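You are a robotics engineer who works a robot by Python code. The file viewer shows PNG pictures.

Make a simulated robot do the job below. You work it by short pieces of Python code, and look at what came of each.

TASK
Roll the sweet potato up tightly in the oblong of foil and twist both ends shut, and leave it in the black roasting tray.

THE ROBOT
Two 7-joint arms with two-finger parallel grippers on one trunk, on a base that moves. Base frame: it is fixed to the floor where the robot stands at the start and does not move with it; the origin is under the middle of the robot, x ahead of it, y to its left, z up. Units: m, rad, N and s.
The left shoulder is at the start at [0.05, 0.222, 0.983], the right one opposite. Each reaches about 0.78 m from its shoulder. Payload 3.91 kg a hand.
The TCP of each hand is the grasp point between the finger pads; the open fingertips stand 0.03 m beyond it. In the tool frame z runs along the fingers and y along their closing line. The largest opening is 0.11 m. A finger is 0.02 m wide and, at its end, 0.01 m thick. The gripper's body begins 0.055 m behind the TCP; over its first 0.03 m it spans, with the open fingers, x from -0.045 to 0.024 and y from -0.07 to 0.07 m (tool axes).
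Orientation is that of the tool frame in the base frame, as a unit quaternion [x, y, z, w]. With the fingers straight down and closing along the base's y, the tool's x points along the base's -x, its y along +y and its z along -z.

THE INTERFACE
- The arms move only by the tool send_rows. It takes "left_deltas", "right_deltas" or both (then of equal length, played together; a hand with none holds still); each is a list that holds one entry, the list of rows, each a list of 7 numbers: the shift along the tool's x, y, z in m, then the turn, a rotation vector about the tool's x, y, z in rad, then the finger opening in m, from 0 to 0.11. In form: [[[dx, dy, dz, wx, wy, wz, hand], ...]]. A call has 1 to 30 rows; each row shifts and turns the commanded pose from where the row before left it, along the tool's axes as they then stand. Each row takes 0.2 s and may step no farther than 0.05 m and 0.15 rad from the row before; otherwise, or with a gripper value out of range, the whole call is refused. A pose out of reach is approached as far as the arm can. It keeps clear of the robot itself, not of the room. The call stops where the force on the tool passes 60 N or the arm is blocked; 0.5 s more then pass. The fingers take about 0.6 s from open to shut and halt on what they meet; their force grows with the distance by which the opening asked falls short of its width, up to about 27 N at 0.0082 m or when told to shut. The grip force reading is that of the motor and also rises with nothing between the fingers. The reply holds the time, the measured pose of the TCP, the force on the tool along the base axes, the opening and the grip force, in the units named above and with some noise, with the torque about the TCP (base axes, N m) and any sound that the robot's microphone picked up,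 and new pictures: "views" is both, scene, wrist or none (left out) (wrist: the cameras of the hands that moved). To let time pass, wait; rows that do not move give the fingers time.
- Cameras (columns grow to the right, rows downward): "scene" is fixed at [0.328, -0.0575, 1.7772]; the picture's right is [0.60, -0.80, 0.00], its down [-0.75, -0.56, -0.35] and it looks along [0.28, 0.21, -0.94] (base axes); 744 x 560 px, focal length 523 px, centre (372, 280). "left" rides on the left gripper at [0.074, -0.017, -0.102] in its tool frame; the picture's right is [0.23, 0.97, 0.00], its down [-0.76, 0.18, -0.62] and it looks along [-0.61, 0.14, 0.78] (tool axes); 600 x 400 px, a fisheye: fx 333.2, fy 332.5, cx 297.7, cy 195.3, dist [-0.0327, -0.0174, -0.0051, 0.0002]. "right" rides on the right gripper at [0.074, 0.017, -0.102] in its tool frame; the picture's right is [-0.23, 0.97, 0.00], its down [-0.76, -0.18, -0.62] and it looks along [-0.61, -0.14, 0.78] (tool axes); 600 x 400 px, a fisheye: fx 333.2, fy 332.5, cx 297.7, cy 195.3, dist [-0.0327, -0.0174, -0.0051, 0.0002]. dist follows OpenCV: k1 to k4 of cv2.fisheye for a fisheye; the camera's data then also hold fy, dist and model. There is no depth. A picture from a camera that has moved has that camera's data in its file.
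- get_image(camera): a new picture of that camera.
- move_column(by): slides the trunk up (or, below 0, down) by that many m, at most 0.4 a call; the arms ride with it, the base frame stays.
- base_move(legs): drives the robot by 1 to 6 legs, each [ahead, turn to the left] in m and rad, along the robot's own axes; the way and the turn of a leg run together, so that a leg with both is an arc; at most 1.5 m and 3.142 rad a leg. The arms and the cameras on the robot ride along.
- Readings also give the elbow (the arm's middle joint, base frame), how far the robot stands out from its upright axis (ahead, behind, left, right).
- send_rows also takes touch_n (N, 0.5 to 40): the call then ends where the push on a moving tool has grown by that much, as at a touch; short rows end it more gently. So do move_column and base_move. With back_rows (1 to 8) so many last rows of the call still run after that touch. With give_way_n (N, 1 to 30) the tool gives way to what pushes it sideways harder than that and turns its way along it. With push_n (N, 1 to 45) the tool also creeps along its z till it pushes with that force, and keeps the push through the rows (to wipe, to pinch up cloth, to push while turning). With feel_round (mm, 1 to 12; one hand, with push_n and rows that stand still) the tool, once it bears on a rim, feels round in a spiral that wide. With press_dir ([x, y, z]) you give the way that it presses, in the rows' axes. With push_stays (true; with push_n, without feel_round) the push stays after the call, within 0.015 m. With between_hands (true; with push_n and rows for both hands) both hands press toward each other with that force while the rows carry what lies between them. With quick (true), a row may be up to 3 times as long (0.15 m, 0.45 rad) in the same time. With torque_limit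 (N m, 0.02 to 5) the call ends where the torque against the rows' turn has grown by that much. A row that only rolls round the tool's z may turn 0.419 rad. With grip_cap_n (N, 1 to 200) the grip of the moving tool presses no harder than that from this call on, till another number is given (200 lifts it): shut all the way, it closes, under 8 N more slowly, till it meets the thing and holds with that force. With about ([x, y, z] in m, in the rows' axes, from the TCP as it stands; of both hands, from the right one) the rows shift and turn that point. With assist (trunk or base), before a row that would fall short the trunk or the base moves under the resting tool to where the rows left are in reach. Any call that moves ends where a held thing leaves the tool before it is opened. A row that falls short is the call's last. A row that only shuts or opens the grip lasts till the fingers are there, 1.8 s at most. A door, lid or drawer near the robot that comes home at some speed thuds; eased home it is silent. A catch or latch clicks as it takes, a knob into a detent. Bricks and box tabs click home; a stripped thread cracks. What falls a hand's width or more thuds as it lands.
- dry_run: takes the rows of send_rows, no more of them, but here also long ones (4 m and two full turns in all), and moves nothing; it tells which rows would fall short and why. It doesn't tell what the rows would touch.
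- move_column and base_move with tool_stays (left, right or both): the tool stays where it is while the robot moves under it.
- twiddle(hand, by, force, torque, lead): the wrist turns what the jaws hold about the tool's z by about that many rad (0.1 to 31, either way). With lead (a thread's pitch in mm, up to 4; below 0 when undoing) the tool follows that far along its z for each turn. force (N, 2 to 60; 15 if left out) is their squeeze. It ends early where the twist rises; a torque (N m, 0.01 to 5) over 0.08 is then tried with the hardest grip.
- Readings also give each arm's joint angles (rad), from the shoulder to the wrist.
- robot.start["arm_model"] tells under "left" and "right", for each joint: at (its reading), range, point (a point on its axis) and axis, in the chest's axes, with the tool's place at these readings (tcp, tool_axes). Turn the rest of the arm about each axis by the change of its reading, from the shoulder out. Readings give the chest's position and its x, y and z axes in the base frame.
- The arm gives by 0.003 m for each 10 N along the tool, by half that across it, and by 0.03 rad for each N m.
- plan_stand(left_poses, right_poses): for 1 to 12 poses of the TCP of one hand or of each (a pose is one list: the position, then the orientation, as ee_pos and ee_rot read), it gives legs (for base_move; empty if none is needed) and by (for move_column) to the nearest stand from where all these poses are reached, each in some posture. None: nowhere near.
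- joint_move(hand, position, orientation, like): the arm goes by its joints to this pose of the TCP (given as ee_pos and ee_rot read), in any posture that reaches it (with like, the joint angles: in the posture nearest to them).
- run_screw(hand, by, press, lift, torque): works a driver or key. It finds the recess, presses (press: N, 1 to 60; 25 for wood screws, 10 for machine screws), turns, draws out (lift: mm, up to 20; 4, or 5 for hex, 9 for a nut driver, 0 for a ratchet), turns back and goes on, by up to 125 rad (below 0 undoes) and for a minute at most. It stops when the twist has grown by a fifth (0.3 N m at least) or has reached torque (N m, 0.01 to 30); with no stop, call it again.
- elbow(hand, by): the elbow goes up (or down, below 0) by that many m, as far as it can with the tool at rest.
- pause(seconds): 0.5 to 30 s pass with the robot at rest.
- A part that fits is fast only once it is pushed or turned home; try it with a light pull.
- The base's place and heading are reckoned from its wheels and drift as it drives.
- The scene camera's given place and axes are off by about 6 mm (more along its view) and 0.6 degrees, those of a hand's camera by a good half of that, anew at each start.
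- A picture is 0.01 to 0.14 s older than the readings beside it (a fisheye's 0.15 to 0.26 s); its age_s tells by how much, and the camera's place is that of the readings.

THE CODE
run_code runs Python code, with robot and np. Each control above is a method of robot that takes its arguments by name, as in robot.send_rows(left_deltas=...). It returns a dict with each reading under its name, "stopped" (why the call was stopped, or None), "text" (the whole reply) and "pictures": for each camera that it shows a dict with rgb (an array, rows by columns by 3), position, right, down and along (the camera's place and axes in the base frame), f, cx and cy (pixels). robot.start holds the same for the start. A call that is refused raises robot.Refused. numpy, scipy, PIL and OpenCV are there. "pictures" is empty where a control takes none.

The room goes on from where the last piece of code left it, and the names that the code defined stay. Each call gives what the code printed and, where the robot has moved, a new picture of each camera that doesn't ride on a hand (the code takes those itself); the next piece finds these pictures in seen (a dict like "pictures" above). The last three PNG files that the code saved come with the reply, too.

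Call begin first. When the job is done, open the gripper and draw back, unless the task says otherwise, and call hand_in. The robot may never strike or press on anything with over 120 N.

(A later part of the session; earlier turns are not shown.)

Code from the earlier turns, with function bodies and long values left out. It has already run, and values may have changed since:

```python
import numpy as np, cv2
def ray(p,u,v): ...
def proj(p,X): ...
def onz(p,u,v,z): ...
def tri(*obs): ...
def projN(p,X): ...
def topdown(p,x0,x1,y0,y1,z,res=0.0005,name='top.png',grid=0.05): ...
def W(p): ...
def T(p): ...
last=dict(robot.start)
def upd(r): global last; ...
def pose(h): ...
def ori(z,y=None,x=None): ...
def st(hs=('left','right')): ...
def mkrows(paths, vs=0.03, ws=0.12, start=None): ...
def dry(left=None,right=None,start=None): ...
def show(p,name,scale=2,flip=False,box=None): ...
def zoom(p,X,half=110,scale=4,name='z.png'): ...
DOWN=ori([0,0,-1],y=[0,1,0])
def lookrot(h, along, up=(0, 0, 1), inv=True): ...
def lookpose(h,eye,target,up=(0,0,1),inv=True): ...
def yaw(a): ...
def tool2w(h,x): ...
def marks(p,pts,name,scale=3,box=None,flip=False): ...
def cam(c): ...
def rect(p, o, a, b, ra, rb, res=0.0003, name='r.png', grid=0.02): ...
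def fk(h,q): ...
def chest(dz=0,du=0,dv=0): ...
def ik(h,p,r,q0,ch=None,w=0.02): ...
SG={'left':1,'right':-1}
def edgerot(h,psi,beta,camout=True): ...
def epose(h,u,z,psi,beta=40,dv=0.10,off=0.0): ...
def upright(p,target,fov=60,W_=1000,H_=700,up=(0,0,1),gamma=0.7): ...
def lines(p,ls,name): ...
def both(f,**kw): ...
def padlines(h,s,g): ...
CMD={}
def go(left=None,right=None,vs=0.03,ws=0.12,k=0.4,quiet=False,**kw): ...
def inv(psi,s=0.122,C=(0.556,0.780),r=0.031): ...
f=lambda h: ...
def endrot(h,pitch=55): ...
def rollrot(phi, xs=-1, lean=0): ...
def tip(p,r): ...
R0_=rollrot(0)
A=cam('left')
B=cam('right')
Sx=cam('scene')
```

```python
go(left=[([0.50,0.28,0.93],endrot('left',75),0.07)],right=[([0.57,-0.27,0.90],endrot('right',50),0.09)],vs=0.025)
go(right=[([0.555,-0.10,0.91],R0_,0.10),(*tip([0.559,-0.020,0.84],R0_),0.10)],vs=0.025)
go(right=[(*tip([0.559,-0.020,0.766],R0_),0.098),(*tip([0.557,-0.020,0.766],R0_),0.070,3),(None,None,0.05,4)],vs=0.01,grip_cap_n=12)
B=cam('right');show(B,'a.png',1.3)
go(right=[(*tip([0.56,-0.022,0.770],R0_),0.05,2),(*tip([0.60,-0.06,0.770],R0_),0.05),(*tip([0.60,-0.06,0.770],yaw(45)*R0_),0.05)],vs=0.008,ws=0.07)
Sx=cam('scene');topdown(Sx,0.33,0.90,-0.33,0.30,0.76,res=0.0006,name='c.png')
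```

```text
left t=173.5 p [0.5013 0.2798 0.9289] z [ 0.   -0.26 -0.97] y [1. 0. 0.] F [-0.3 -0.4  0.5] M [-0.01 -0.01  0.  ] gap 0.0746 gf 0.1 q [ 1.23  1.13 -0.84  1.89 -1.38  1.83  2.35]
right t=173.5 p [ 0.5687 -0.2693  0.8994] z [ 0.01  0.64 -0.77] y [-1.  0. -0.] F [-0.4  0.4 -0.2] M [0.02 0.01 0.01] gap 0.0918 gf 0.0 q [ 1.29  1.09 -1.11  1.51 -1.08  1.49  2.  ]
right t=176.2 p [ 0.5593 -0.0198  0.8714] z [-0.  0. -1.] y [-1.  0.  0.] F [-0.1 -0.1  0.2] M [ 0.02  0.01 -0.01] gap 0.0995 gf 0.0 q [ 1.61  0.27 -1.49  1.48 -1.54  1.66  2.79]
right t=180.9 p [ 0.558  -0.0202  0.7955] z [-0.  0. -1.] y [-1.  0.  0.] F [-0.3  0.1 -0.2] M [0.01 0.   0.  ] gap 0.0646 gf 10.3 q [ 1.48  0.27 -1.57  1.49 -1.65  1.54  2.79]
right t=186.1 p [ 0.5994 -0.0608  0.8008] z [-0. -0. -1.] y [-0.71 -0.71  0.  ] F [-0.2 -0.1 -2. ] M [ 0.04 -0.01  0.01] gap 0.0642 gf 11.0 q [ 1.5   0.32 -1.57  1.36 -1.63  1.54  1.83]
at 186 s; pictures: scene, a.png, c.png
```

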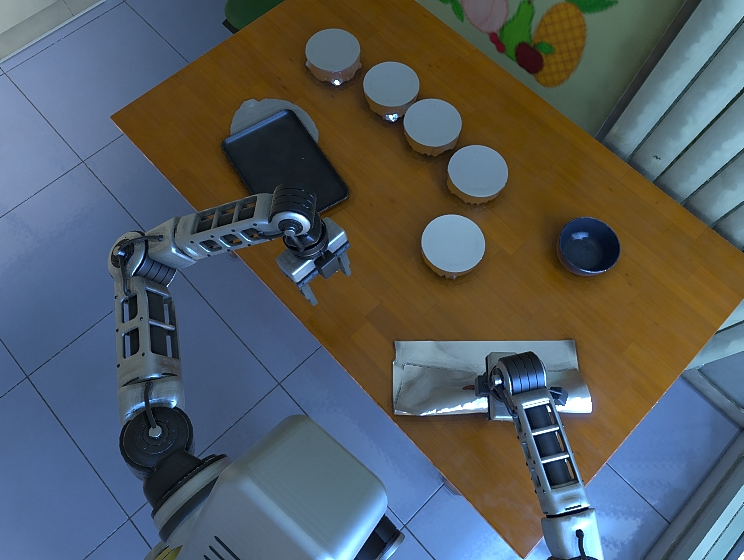

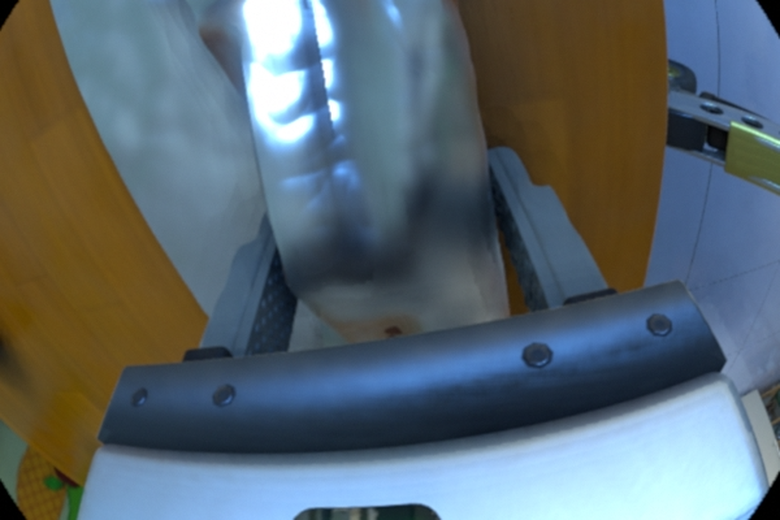

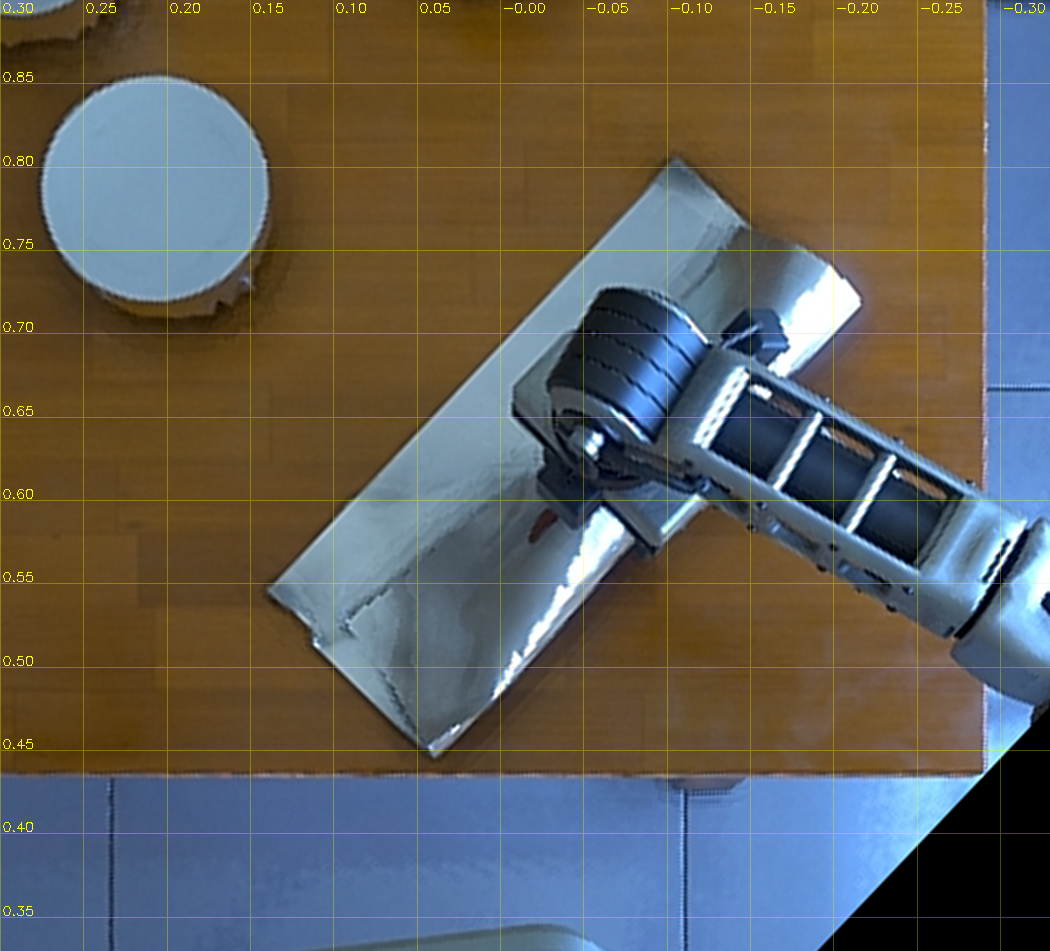

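```python
go(right=[(*tip([0.61,-0.06,0.770],yaw(90)*R0_),0.05),(*tip([0.61,-0.05,0.770],yaw(135)*R0_),0.05),(*tip([0.58,-0.03,0.770],yaw(180)*R0_),0.05),(*tip([0.515,-0.01,0.770],yaw(180)*R0_),0.05),(*tip([0.515,-0.01,0.7655],yaw(180)*R0_),0.05,3)],vs=0.008,ws=0.07)
go(right=[(None,None,0.09,4),(*tip([0.515,-0.01,0.85],yaw(180)*R0_),0.09)],vs=0.012)
B=cam('right');show(B,'a.png',1.5)
go(right=[([0.47,-0.28,0.93],yaw(180)*R0_,0.07)])
Sx=cam('scene');topdown(Sx,0.33,0.70,-0.30,0.25,0.765,res=0.0005,name='c.png')
```

```text
right t=200.5 p [ 0.5153 -0.0105  0.7968] z [ 0. -0. -1.] y [1. 0. 0.] F [-0.2 -1.3  2.7] M [0.03 0.01 0.03] gap 0.0641 gf 10.7 q [ 1.5   0.29 -1.6   1.66 -1.64  1.53 -0.2 ]
right t=204.8 p [ 0.5149 -0.0111  0.8803] z [ 0. -0. -1.] y [1. 0. 0.] F [0.2 0.2 0.3] M [0.04 0.04 0.  ] gap 0.0899 gf 0.1 q [ 1.64  0.28 -1.49  1.66 -1.5   1.66 -0.2 ]
right t=207.5 p [ 0.4718 -0.2811  0.9301] z [-0.    0.01 -1.  ] y [ 1. -0. -0.] F [-0.  -0.5 -0.4] M [ 0.05 -0.02  0.  ] gap 0.0718 gf 0.0 q [ 1.71  1.16 -1.38  2.03 -1.37  1.83 -0.67]
at 208 s; pictures: scene, a.png, c.png
```

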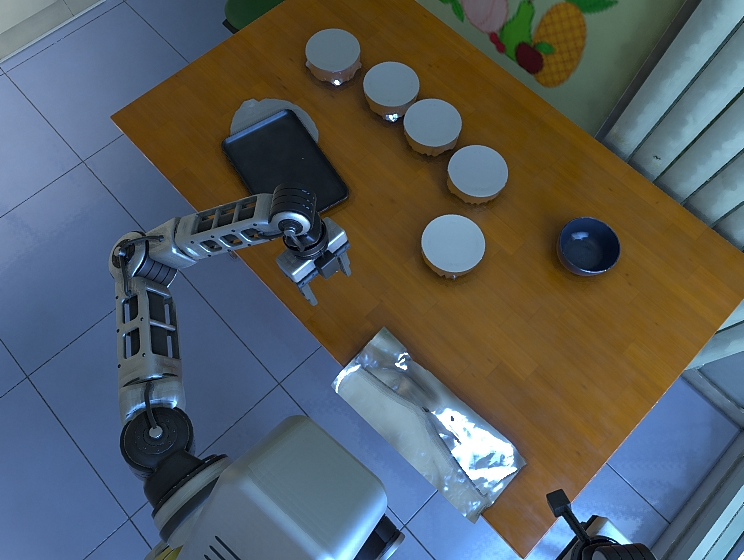

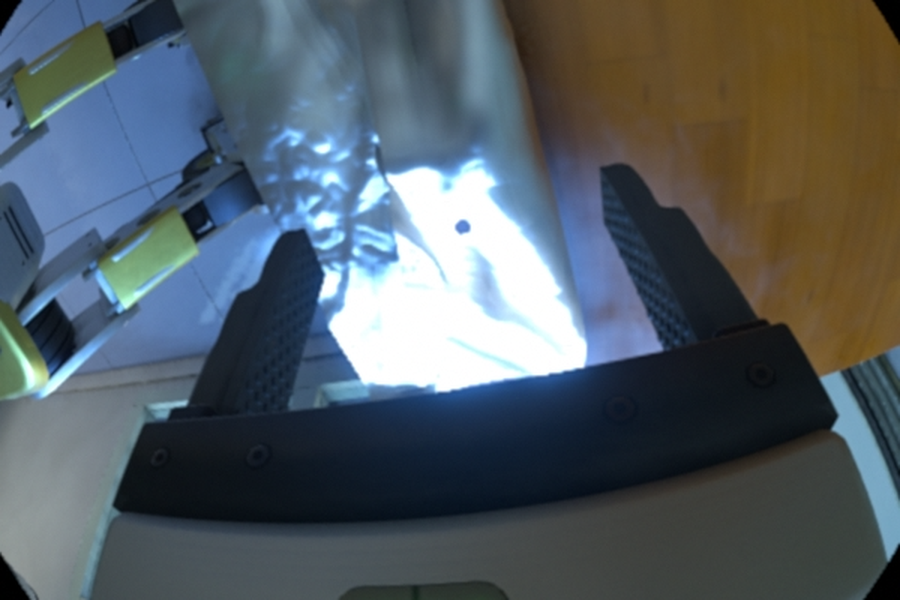

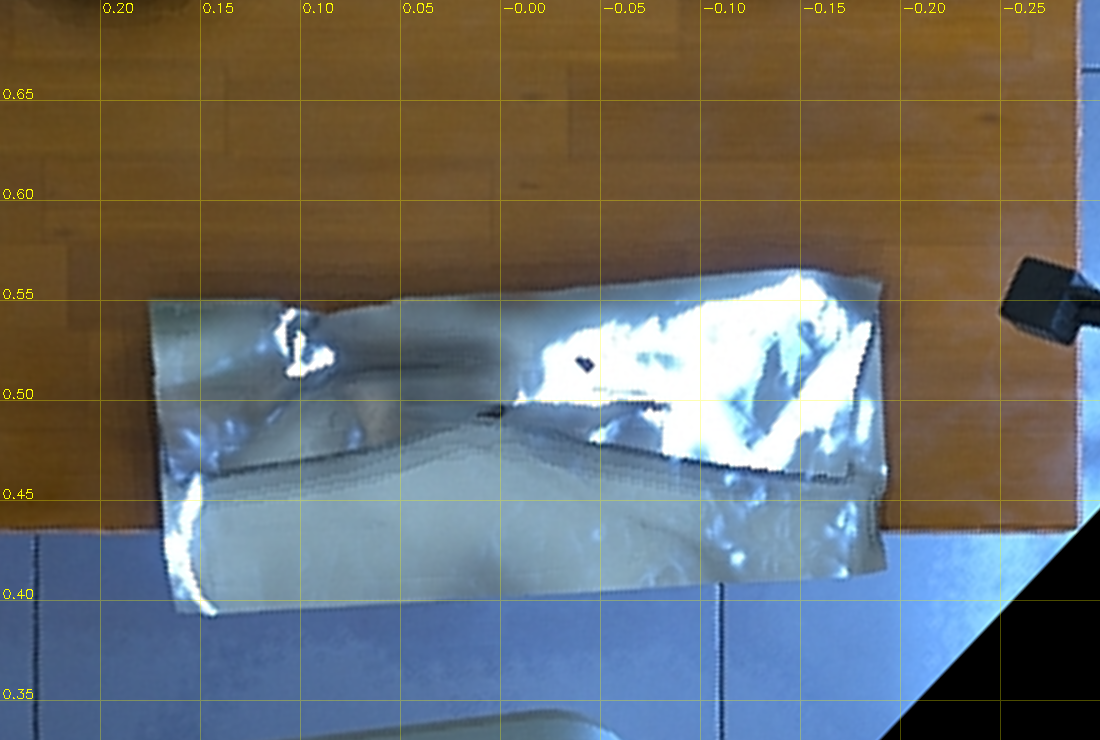

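```python
go(left=([0.46,0.22,0.93],yaw(180)*DOWN,0.07),right=([0.46,-0.24,0.93],yaw(180)*DOWN,0.07),ws=0.15)
r=upd(robot.base_move(legs=[[-0.11,0]]));print(r['robot x, y, heading']);CMD.clear()
PC=np.array([0.516,-0.010,0.779]);SK=yaw(3.0)
def prong(h,cu,cz,pitch=35,corner=1,dv=0.077):
    a=np.radians(pitch);r=SK*ori([np.cos(a),0,-np.sin(a)],x=[np.sin(a),0,np.cos(a)]);m=r.as_matrix()
    P=PC+SK.apply([cu-PC[0],SG[h]*dv,cz-PC[2]])
    return P-0.01*corner*m[:,0]-0.03*m[:,2],r,0.07
f=lambda h:[prong(h,0.37,0.85,60),prong(h,0.37,0.725),prong(h,0.421,0.725),prong(h,0.44,0.80),prong(h,0.53,0.83)]
dry(left=f('left'),right=f('right'))
for h in ('left','right'):
    q=np.array(last[h+'_joint angles'])
    for w in f(h):
        q,e1,e2,el=ik(h,w[0],w[1],q);print(h,np.round(q,2),round(e1,3),round(e2,2),np.round(el,2))
```

```text
left t=210.2 p [0.4604 0.2197 0.9296] z [-0.  0. -1.] y [-0. -1. -0.] F [0.6 0.9 0.2] M [ 0.   -0.01  0.01] gap 0.0695 gf 0.1 q [ 1.58  1.   -1.25  2.11 -1.39  1.85  1.14]
right t=210.2 p [ 0.458  -0.24    0.9292] z [ 0.    0.01 -1.  ] y [-0.   -1.   -0.01] F [-0.3  0.6  0.6] M [-0.02 -0.01  0.02] gap 0.0694 gf 0.2 q [ 1.71  1.08 -1.4   2.11 -1.36  1.78  1.05]
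[-0.0035, 0.0022, -0.167]
every row is in reach
left [ 1.47  0.45 -1.46  2.34 -2.09  1.85  1.84] 0.0 0.0 [0.32 0.33 1.  ]
left [ 1.41  0.18 -2.25  2.25 -2.86  1.85  2.36] 0.0 0.0 [0.33 0.26 0.97]
left [ 1.48  0.25 -2.24  2.15 -2.85  1.66  2.29] 0.0 0.0 [0.33 0.28 0.99]
left [ 1.66  0.33 -2.1   2.25 -2.67  1.64  2.17] 0.0 0.0 [0.33 0.3  1.04]
left [ 1.74  0.4  -2.04  2.   -2.58  1.37  1.96] 0.0 0.0 [0.32 0.32 1.07]
right [ 1.54  0.65 -1.51  2.41 -2.08  1.68  1.67] 0.0 0.0 [ 0.29 -0.39  1.02]
right [ 1.69  0.09 -2.57  2.34 -2.86  1.63  2.63] 0.0 0.01 [ 0.34 -0.24  1.05]
right [ 1.76  0.14 -2.57  2.21 -2.86  1.44  2.57] 0.0 0.0 [ 0.34 -0.25  1.07]
right [ 2.01  0.23 -2.47  2.31 -2.7   1.32  2.46] 0.0 0.0 [ 0.31 -0.28  1.14]
right [ 2.09  0.26 -2.46  2.03 -2.58  1.01  2.26] 0.0 0.0 [ 0.3  -0.29  1.16]
at 212 s; pictures: scene
```

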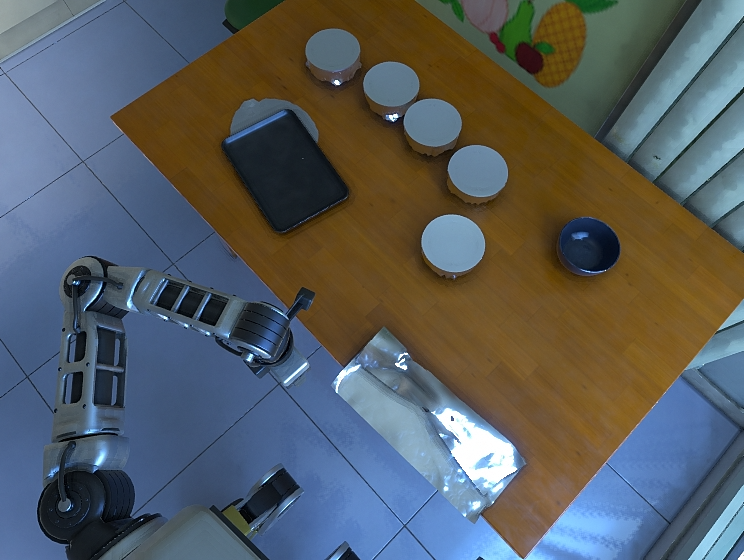

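```python
both(lambda h:[prong(h,0.36,0.85,60,dv=0.09),prong(h,0.36,0.728,dv=0.079)],vs=0.02,ws=0.08)
both(lambda h:[prong(h,0.420,0.728,dv=0.079)],vs=0.01)
A=cam('left');B=cam('right');show(A,'a.png',1.5);show(B,'b.png',1.5)
Sx=cam('scene');topdown(Sx,0.30,0.65,-0.30,0.25,0.755,res=0.0005,name='c.png')
```

```text
left t=216.1 p [0.3247 0.0582 0.7357] z [ 0.82  0.04 -0.58] y [ 0.05 -1.   -0.  ] F [ 0.1  0.6 -0.3] M [-0.05  0.01 -0.01] gap 0.0695 gf 0.0 q [ 1.47  0.1  -2.33  2.27 -2.79  1.85  2.49]
right t=216.1 p [ 0.3326 -0.0961  0.7376] z [ 0.82  0.04 -0.58] y [ 0.05 -1.    0.  ] F [-0.  -1.1  0.2] M [0.01 0.01 0.  ] gap 0.0694 gf 0.0 q [ 1.66  0.09 -2.57  2.36 -2.88  1.68  2.64]
left t=218.0 p [0.385  0.0624 0.7377] z [ 0.81  0.04 -0.58] y [ 0.05 -1.   -0.  ] F [-1.  -0.7  0. ] M [0.01 0.01 0.01] gap 0.0695 gf 0.0 q [ 1.62  0.19 -2.3   2.19 -2.74  1.63  2.39]
right t=218.0 p [ 0.3933 -0.093   0.7357] z [ 0.82  0.04 -0.58] y [ 0.05 -1.   -0.  ] F [0.4 0.5 0.5] M [ 0.04 -0.01 -0.01] gap 0.0694 gf 0.0 q [ 1.81  0.16 -2.54  2.26 -2.83  1.43  2.55]
at 218 s; pictures: scene, a.png, b.png, c.png
```

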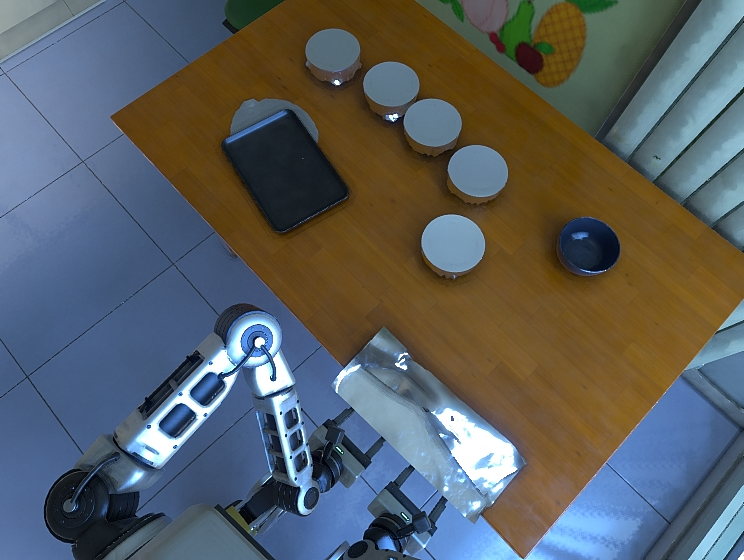

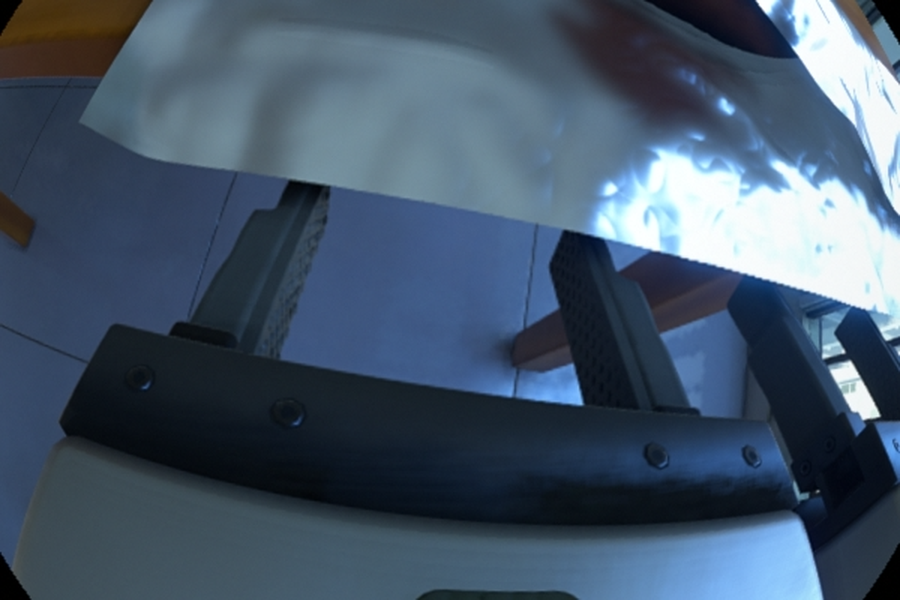

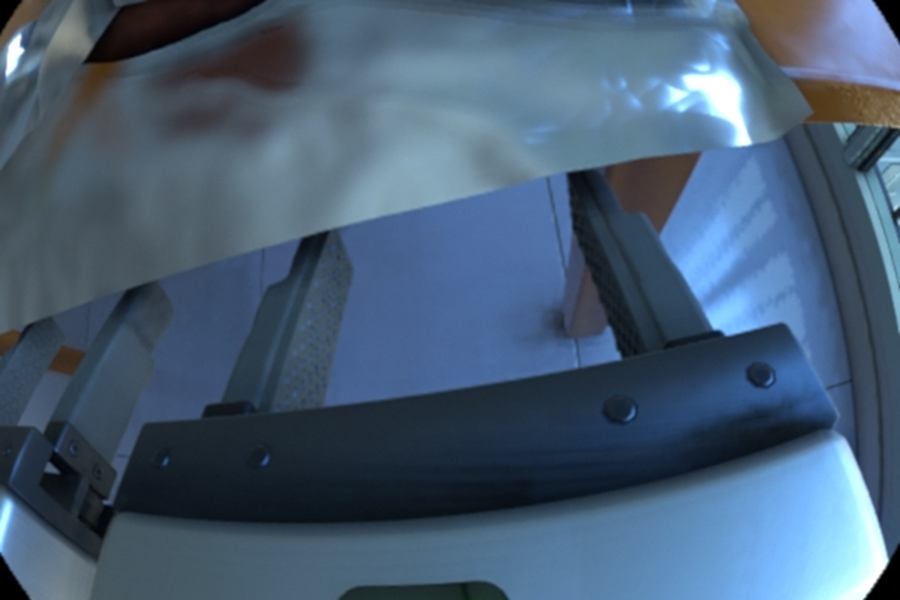

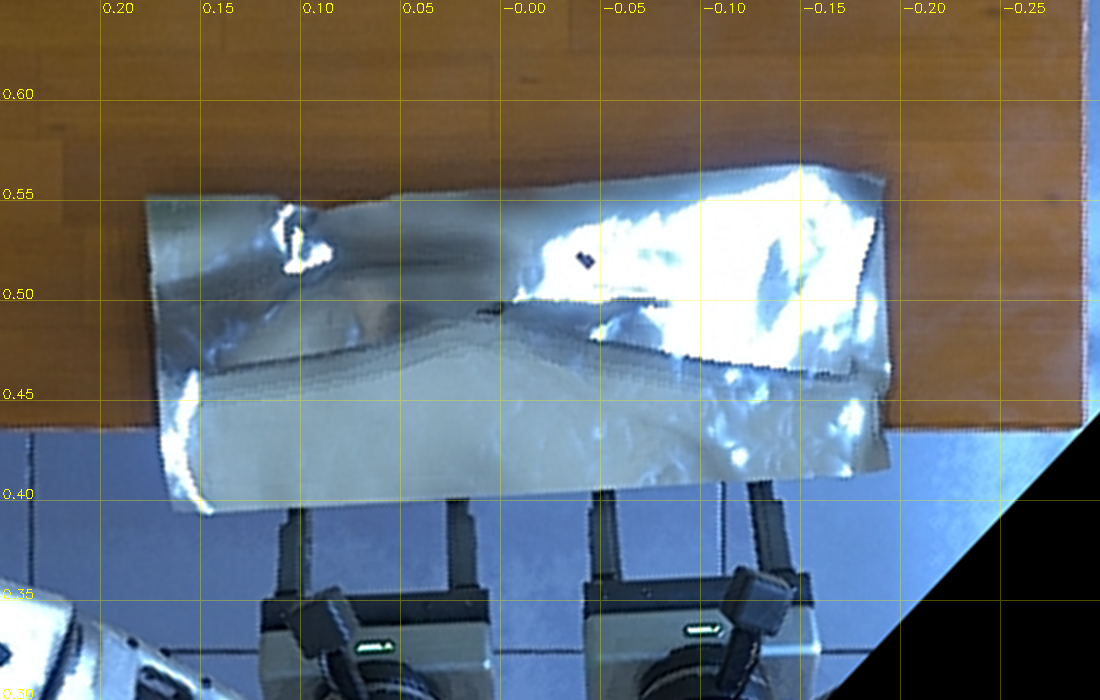

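```python
def P2(a,s=0.093,r=0.032): return inv(a,s,(0.516,0.779),r)
both(lambda h:[prong(h,0.423,0.735,dv=0.079),prong(h,0.423,0.750,dv=0.079)]+[prong(h,*P2(a),dv=0.079) for a in (12,25,40,55,70)],vs=0.005)
A=cam('left');B=cam('right');show(A,'a.png',1.5);show(B,'b.png',1.5)
Sx=cam('scene');topdown(Sx,0.35,0.65,-0.30,0.25,0.78,res=0.0005,name='c.png')
```

```text
left t=223.3 p [0.4315 0.0661 0.8287] z [ 0.82  0.04 -0.57] y [ 0.05 -1.   -0.  ] F [-0.6 -0.1  0.6] M [0. 0. 0.] gap 0.0695 gf 0.1 q [ 1.85  0.33 -2.14  2.22 -2.54  1.5   2.18]
right t=223.3 p [ 0.4413 -0.0924  0.828 ] z [ 0.82  0.04 -0.58] y [ 0.05 -1.   -0.  ] F [ 0.3 -0.6  0. ] M [ 0.   -0.02  0.01] gap 0.0694 gf 0.1 q [ 1.98  0.41 -2.3   2.26 -2.62  1.28  2.18]
at 223 s; pictures: scene, a.png, b.png, c.png
```

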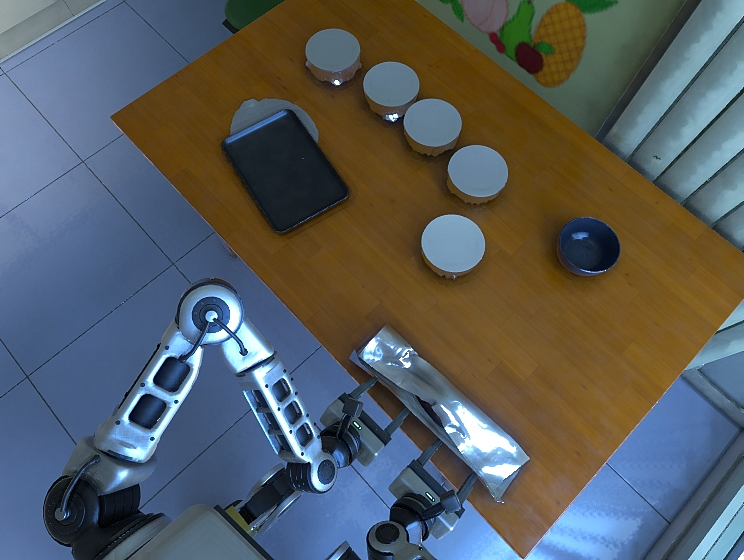

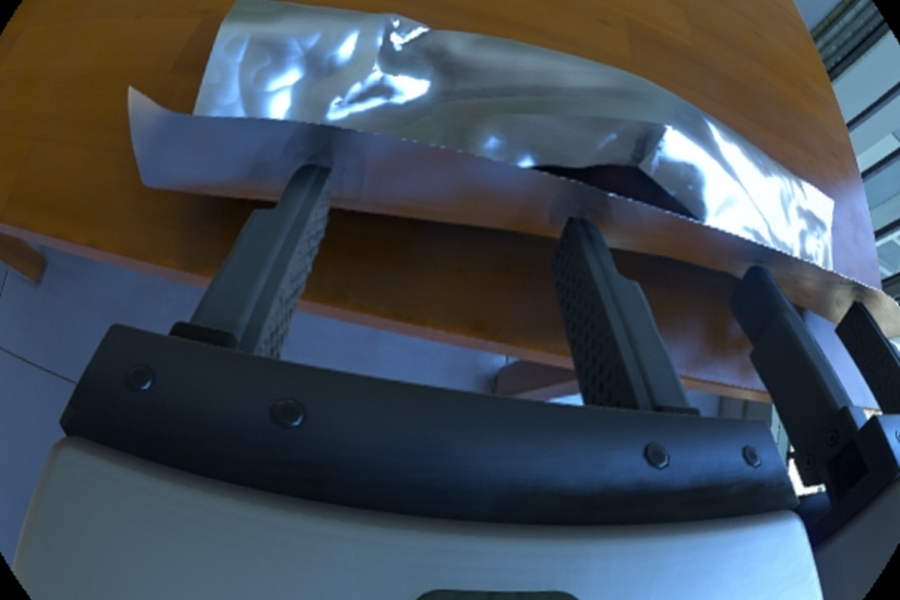

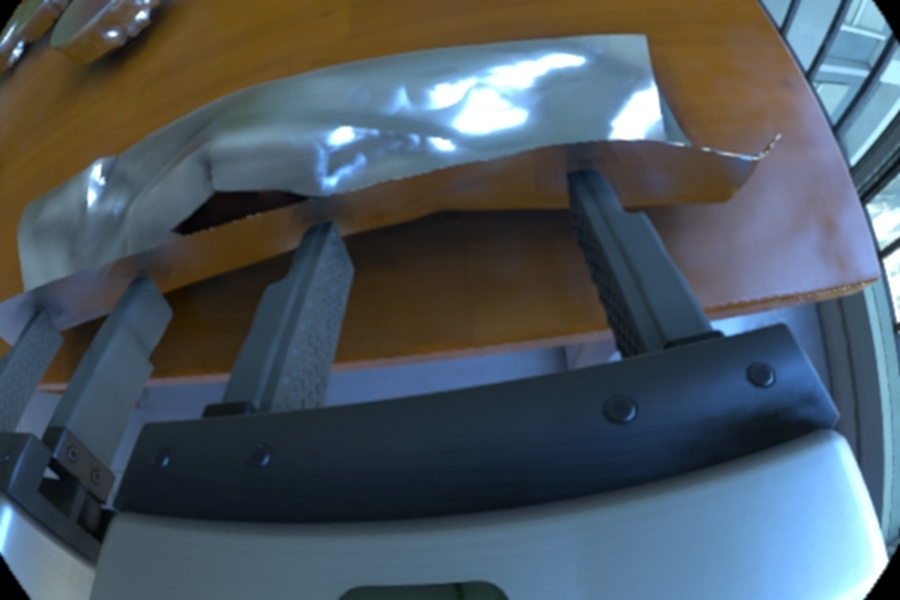

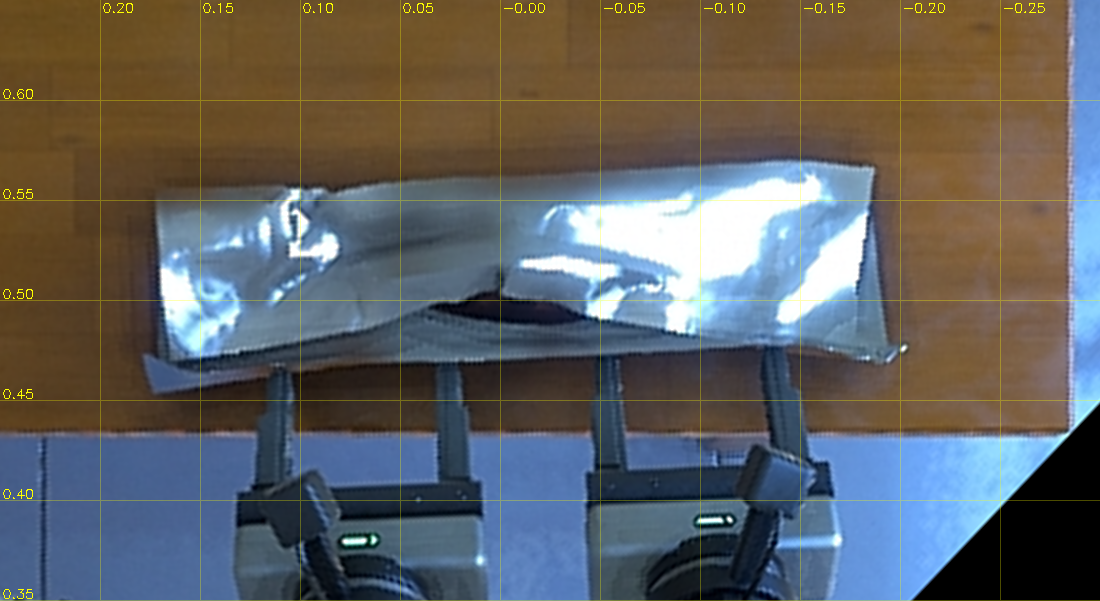

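```python
print('kink',tri((A,640/1.5,165/1.5),(B,213/1.5,190/1.5)))
print('kink top',tri((A,663/1.5,126/1.5),(B,207/1.5,152/1.5)))
lines(upright(A,[0.50,-0.01,0.79],70,up=(1,0,0)),[],'a.png');lines(upright(B,[0.50,-0.01,0.79],70,up=(1,0,0)),[],'b.png')
zoom(Sx,[0.5,-0.01,0.78],half=110,scale=5,name='c.png')
print(A['position'],B['position'])
```

```text
kink (array([0.5005, 0.0013, 0.8076]), [array([-0.3,  1.3]), array([-0.4, -1.2])])
kink top (array([ 0.5114, -0.0019,  0.8198]), [array([-0.8,  3.2]), array([-1.1, -3.1])])
zoom box (323, 301, 543, 521) scale 5
[0.3916 0.0818 0.943 ] [ 0.4062 -0.1081  0.9431]
at 223 s; pictures: a.png, b.png, c.png
```

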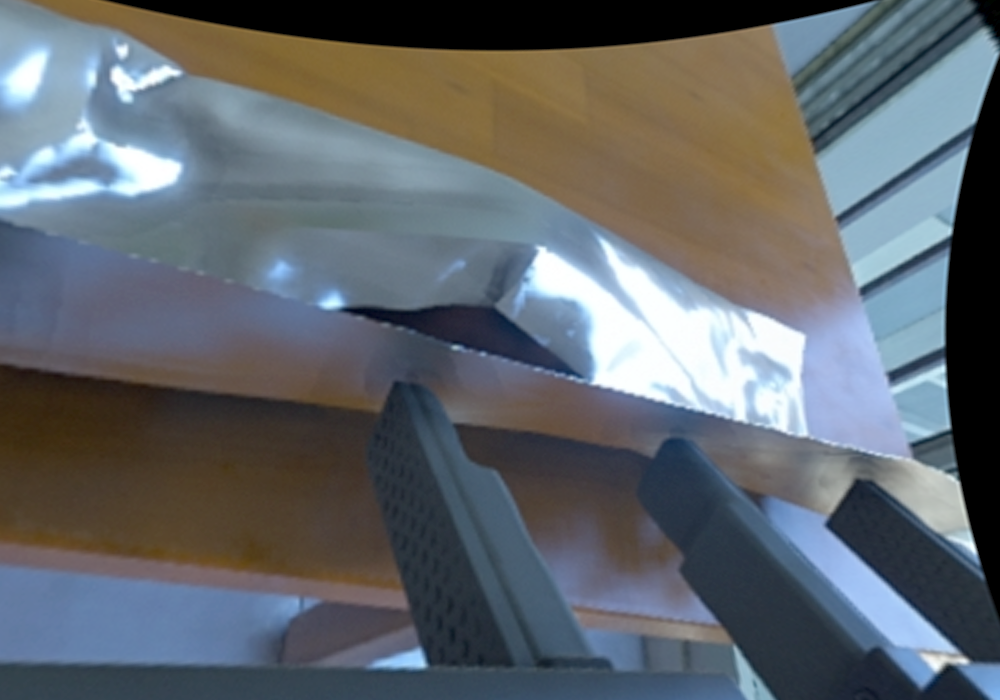

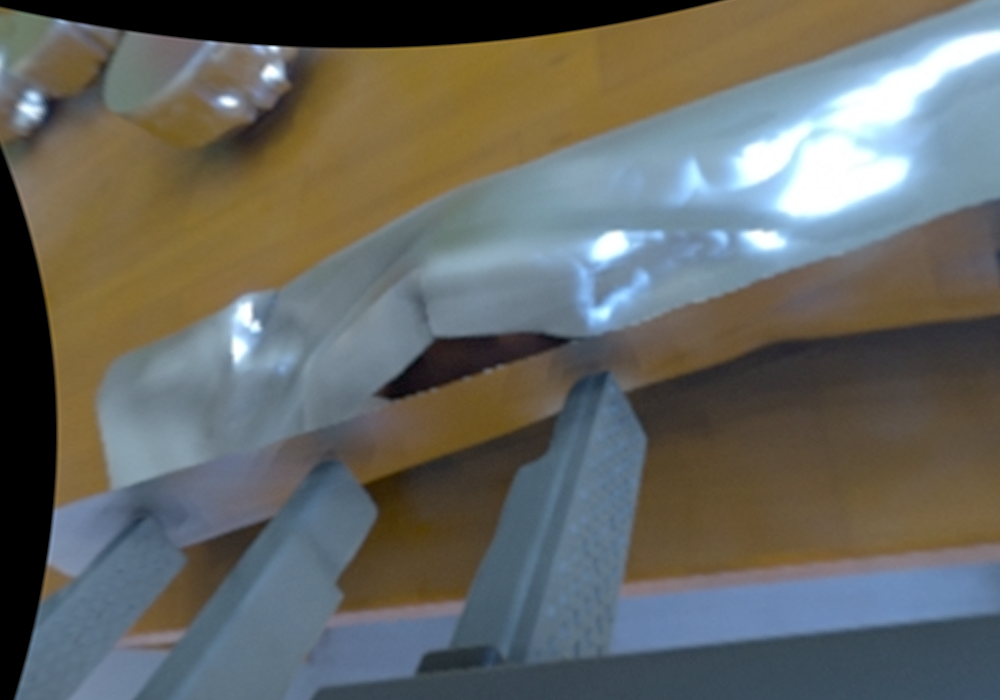

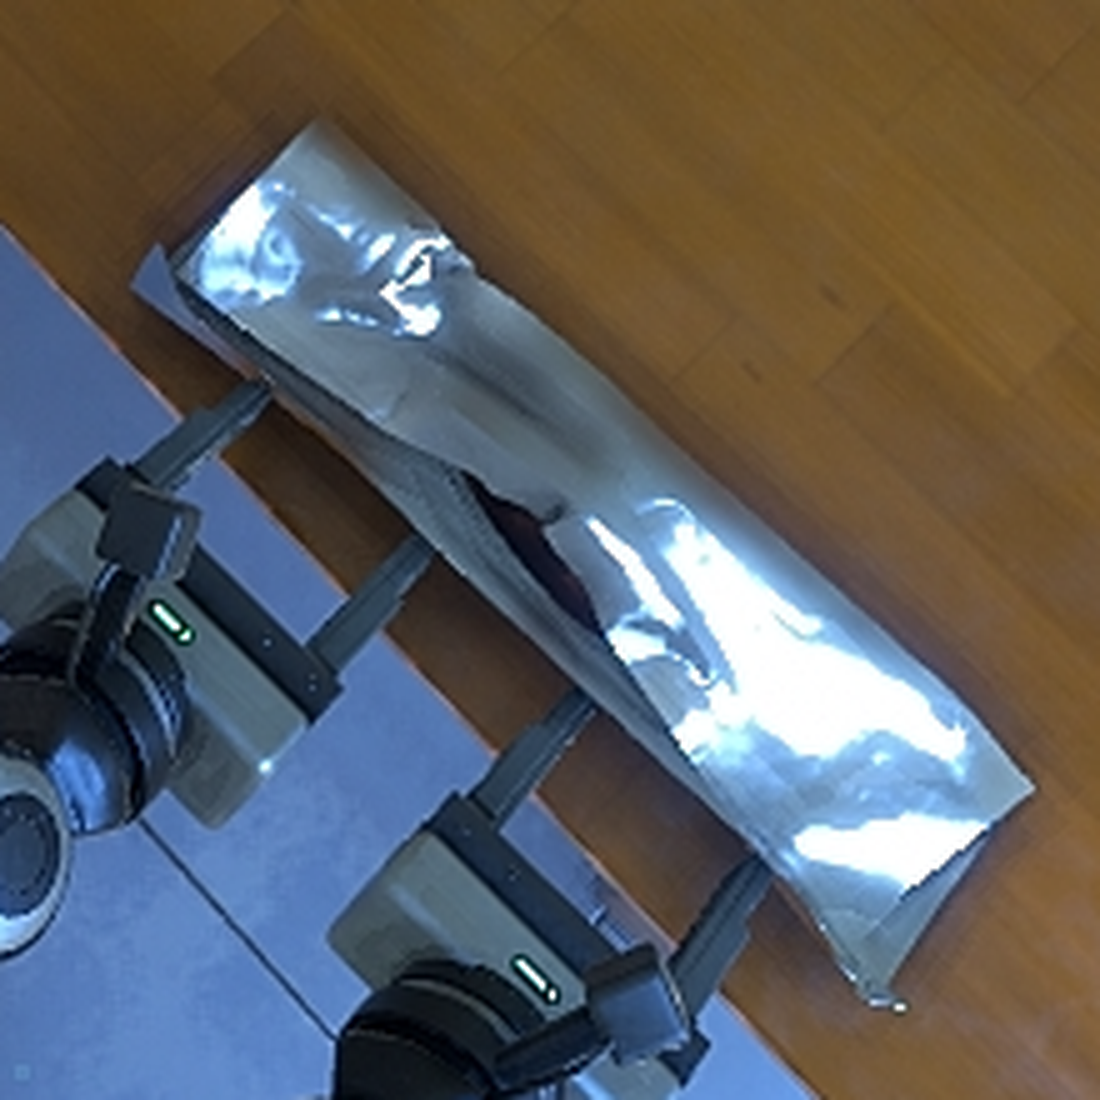

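```python
def pr(h,cu,cz,pitch,dv,g,corner=0):
    p,r,_=prong(h,cu,cz,pitch,corner,dv);return p,r,g
both(lambda h:[prong(h,0.43,0.80,dv=0.079),prong(h,0.40,0.81,dv=0.085)],vs=0.006)
both(lambda h:[pr(h,0.41,0.87,55,0.11,0.04),pr(h,0.498,0.87,90,0.12,0.04)],vs=0.015,ws=0.08)
A=cam('left');B=cam('right');show(A,'a.png',1.5);show(B,'b.png',1.5)
Sx=cam('scene');topdown(Sx,0.35,0.65,-0.30,0.25,0.78,res=0.0005,name='c.png')
```

```text
left t=226.5 p [0.366  0.0682 0.8188] z [ 0.82  0.04 -0.57] y [ 0.05 -1.   -0.  ] F [-0.4 -0.6 -0.1] M [ 0.01 -0.01 -0.01] gap 0.0695 gf 0.1 q [ 1.77  0.25 -2.16  2.39 -2.57  1.72  2.35]
right t=226.5 p [ 0.3746 -0.1026  0.8189] z [ 0.82  0.05 -0.58] y [ 0.06 -1.   -0.  ] F [-0.3 -0.1 -0.6] M [-0.02  0.06  0.02] gap 0.0694 gf 0.1 q [ 1.91  0.39 -2.34  2.47 -2.73  1.51  2.31]
left t=229.9 p [0.4897 0.108  0.8992] z [-0.01 -0.   -1.  ] y [ 0.05 -1.    0.  ] F [-0.9  1.4 -0.5] M [0.01 0.01 0.06] gap 0.0398 gf 0.0 q [ 1.86  0.44 -1.78  1.44 -1.3   1.52  1.01]
right t=229.9 p [ 0.5036 -0.1311  0.9005] z [ 0.01  0.   -1.  ] y [ 0.05 -1.   -0.  ] F [ 1.   0.2 -0.4] M [ 0.01 -0.02  0.  ] gap 0.04 gf 0.0 q [ 2.02  0.42 -2.07  1.39 -1.1   1.37  0.77]
at 230 s; pictures: scene, a.png, b.png, c.png
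```

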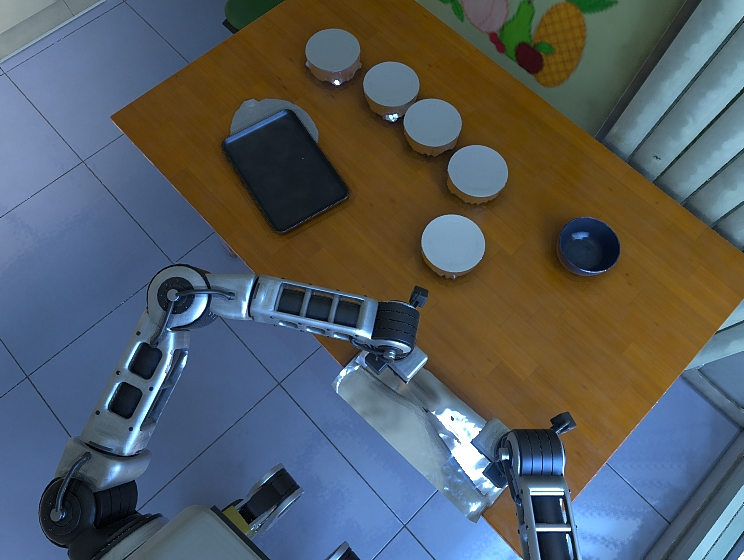

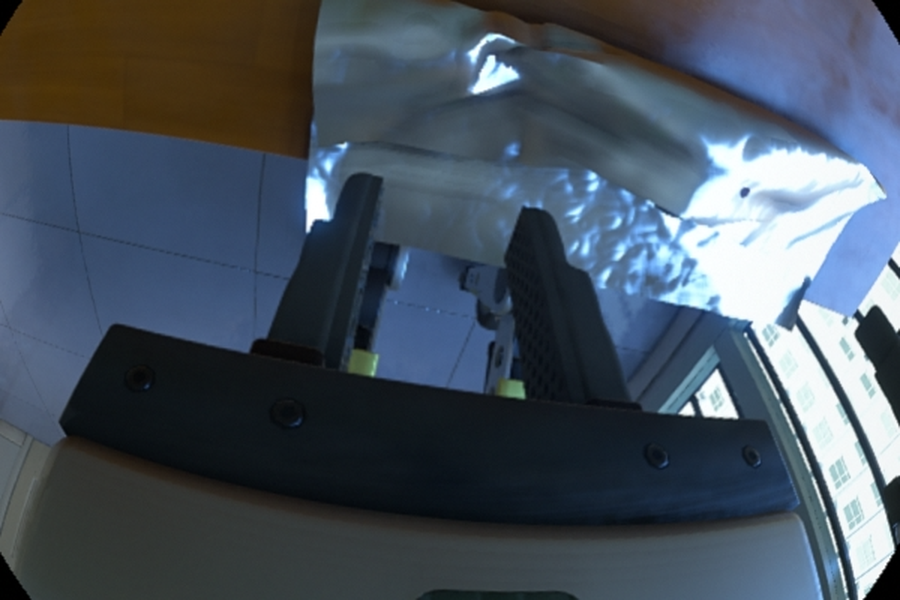

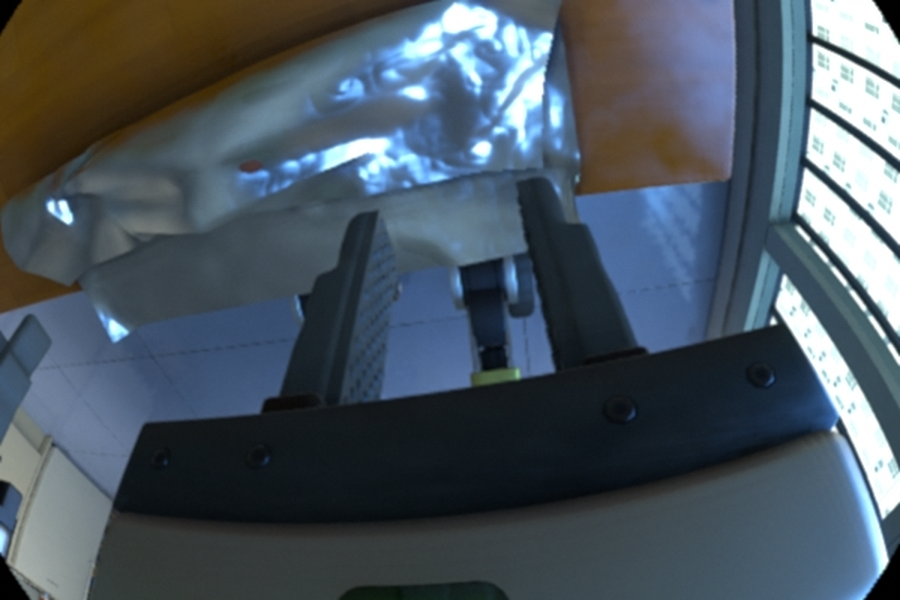

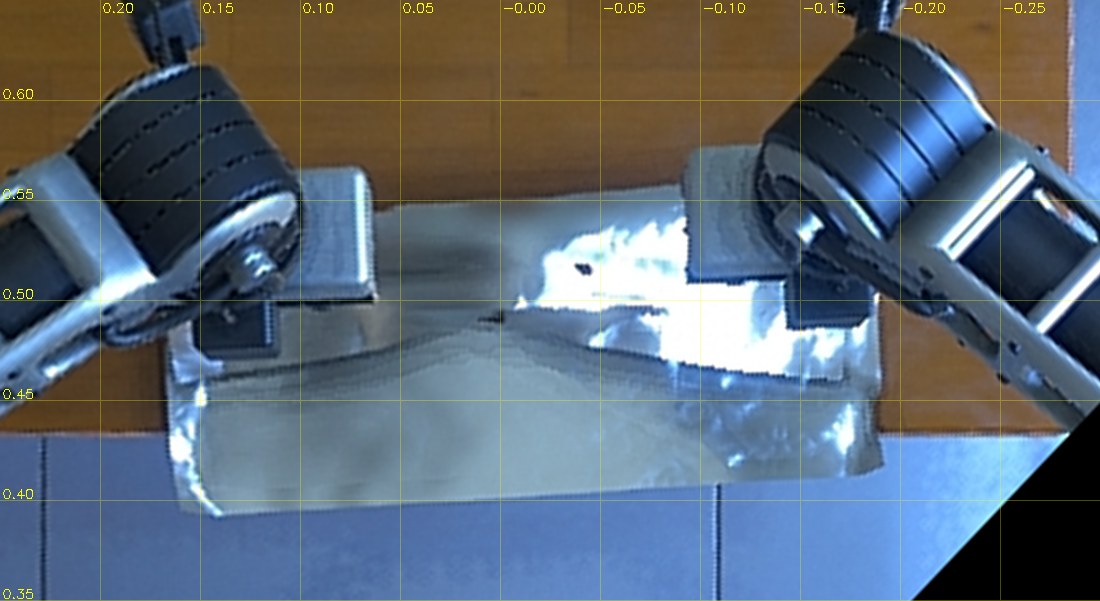

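```python
r=upd(robot.base_move(legs=[[0.05,0]]));CMD.clear()
RL=rollrot(0,xs=1);RR=rollrot(0,xs=-1)
go(left=[([0.53,0.12,0.91],yaw(225)*DOWN,0.11),(*tip([0.503,0.095,0.85],RL),0.11)],right=[([0.54,-0.14,0.91],yaw(135)*DOWN,0.11),(*tip([0.513,-0.115,0.85],RR),0.11)],ws=0.15)
A=cam('left');B=cam('right')
topdown(A,0.38,0.60,-0.08,0.19,0.765,res=0.0003,name='a.png',grid=0.02)
topdown(B,0.38,0.60,-0.21,0.06,0.765,res=0.0003,name='b.png',grid=0.02)
```

```text
left t=234.6 p [0.5034 0.0936 0.8794] z [ 0. -0. -1.] y [1. 0. 0.] F [ 0.1 -0.3  0.5] M [ 0.02 -0.01  0.01] gap 0.1096 gf 0.0 q [ 1.94  0.45 -1.92  1.61 -1.24  1.38  2.64]
right t=234.6 p [ 0.5126 -0.1155  0.8795] z [-0. -0. -1.] y [-1. -0.  0.] F [ 0.8 -0.3 -0.3] M [-0.02  0.04  0.02] gap 0.1099 gf 0.1 q [ 2.15  0.38 -2.24  1.59 -1.    1.19  2.48]
at 235 s; pictures: scene, a.png, b.png
```

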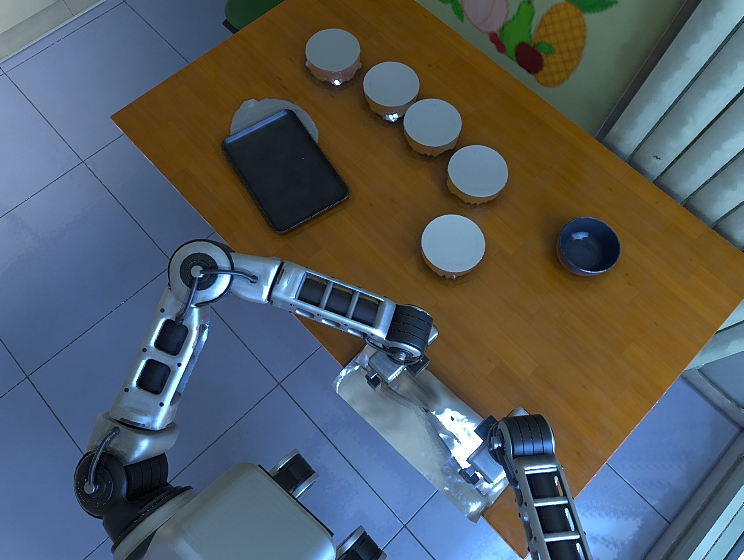

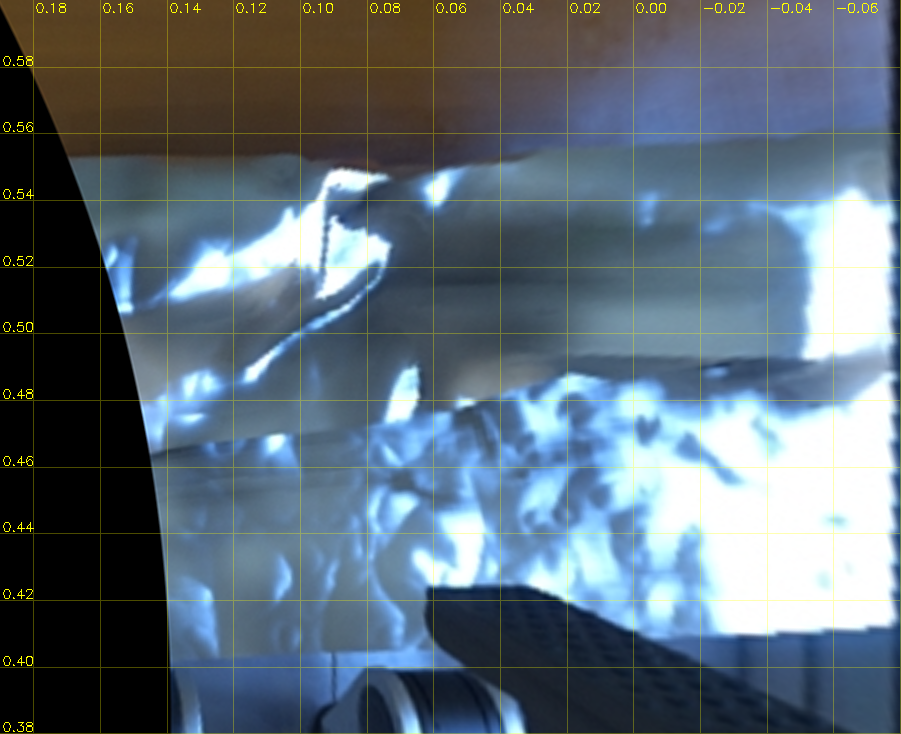

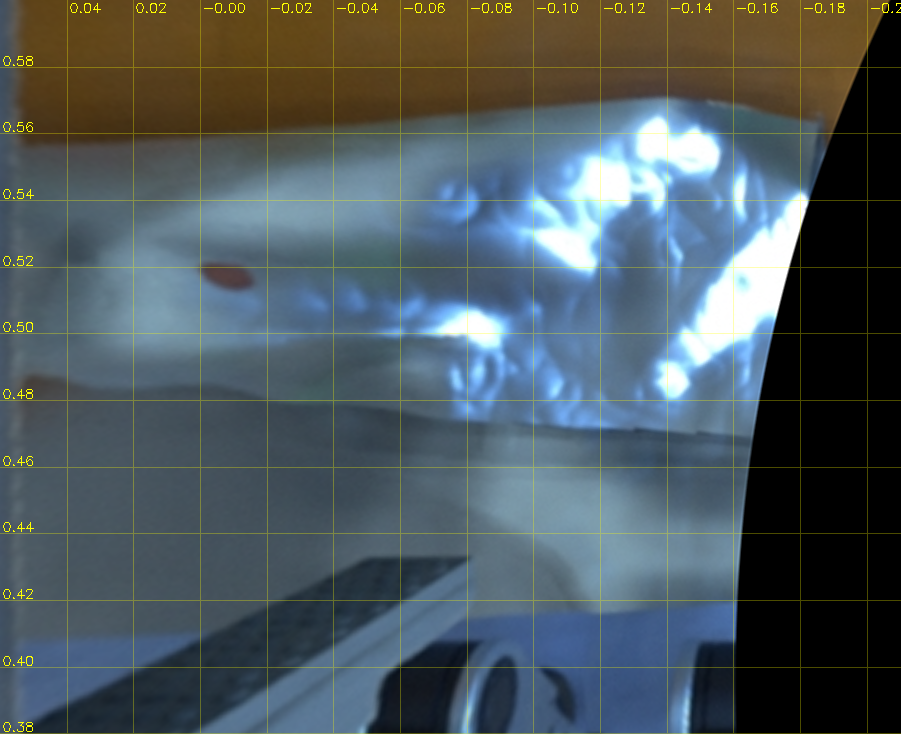

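```python
def pinchpose(z,g,n=1): return dict(left=[(*tip([0.511,0.095,z],RL),g,n)],right=[(*tip([0.520,-0.115,z],RR),g,n)])
go(**pinchpose(0.77,0.11),vs=0.012,quiet=True)
go(**pinchpose(0.7535,0.11),vs=0.004)
go(**pinchpose(0.7535,0.05,12))
A=cam('left');B=cam('right')
lines(upright(A,[0.50,0.08,0.77],65),[],'a.png');lines(upright(B,[0.51,-0.10,0.77],65),[],'b.png')
```

```text
left t=237.7 p [0.5096 0.0945 0.7825] z [ 0. -0. -1.] y [1. 0. 0.] F [-0.1 -0.4 -0.1] M [0.   0.   0.02] gap 0.1096 gf 0.1 q [ 1.77  0.42 -2.01  1.58 -1.38  1.21  2.66]
right t=237.7 p [ 0.5199 -0.1146  0.7838] z [-0.  0. -1.] y [-1. -0.  0.] F [ 0.  -0.1  0.2] M [ 0.   -0.02  0.  ] gap 0.1099 gf 0.1 q [ 1.93  0.35 -2.27  1.55 -1.16  1.04  2.53]
left t=242.4 p [0.5101 0.0941 0.7831] z [ 0.    0.01 -1.  ] y [1. 0. 0.] F [-0.7  0.5 -0.3] M [-0.01  0.01 -0.03] gap 0.0498 gf 0.9 q [ 1.77  0.41 -2.01  1.57 -1.38  1.22  2.66]
right t=242.4 p [ 0.5198 -0.1149  0.7836] z [-0. -0. -1.] y [-1. -0.  0.] F [-0.2  0.1 -0.6] M [-0.01 -0.02  0.01] gap 0.0478 gf 0.5 q [ 1.93  0.35 -2.27  1.55 -1.16  1.04  2.53]
at 242 s; pictures: scene, a.png, b.png
```

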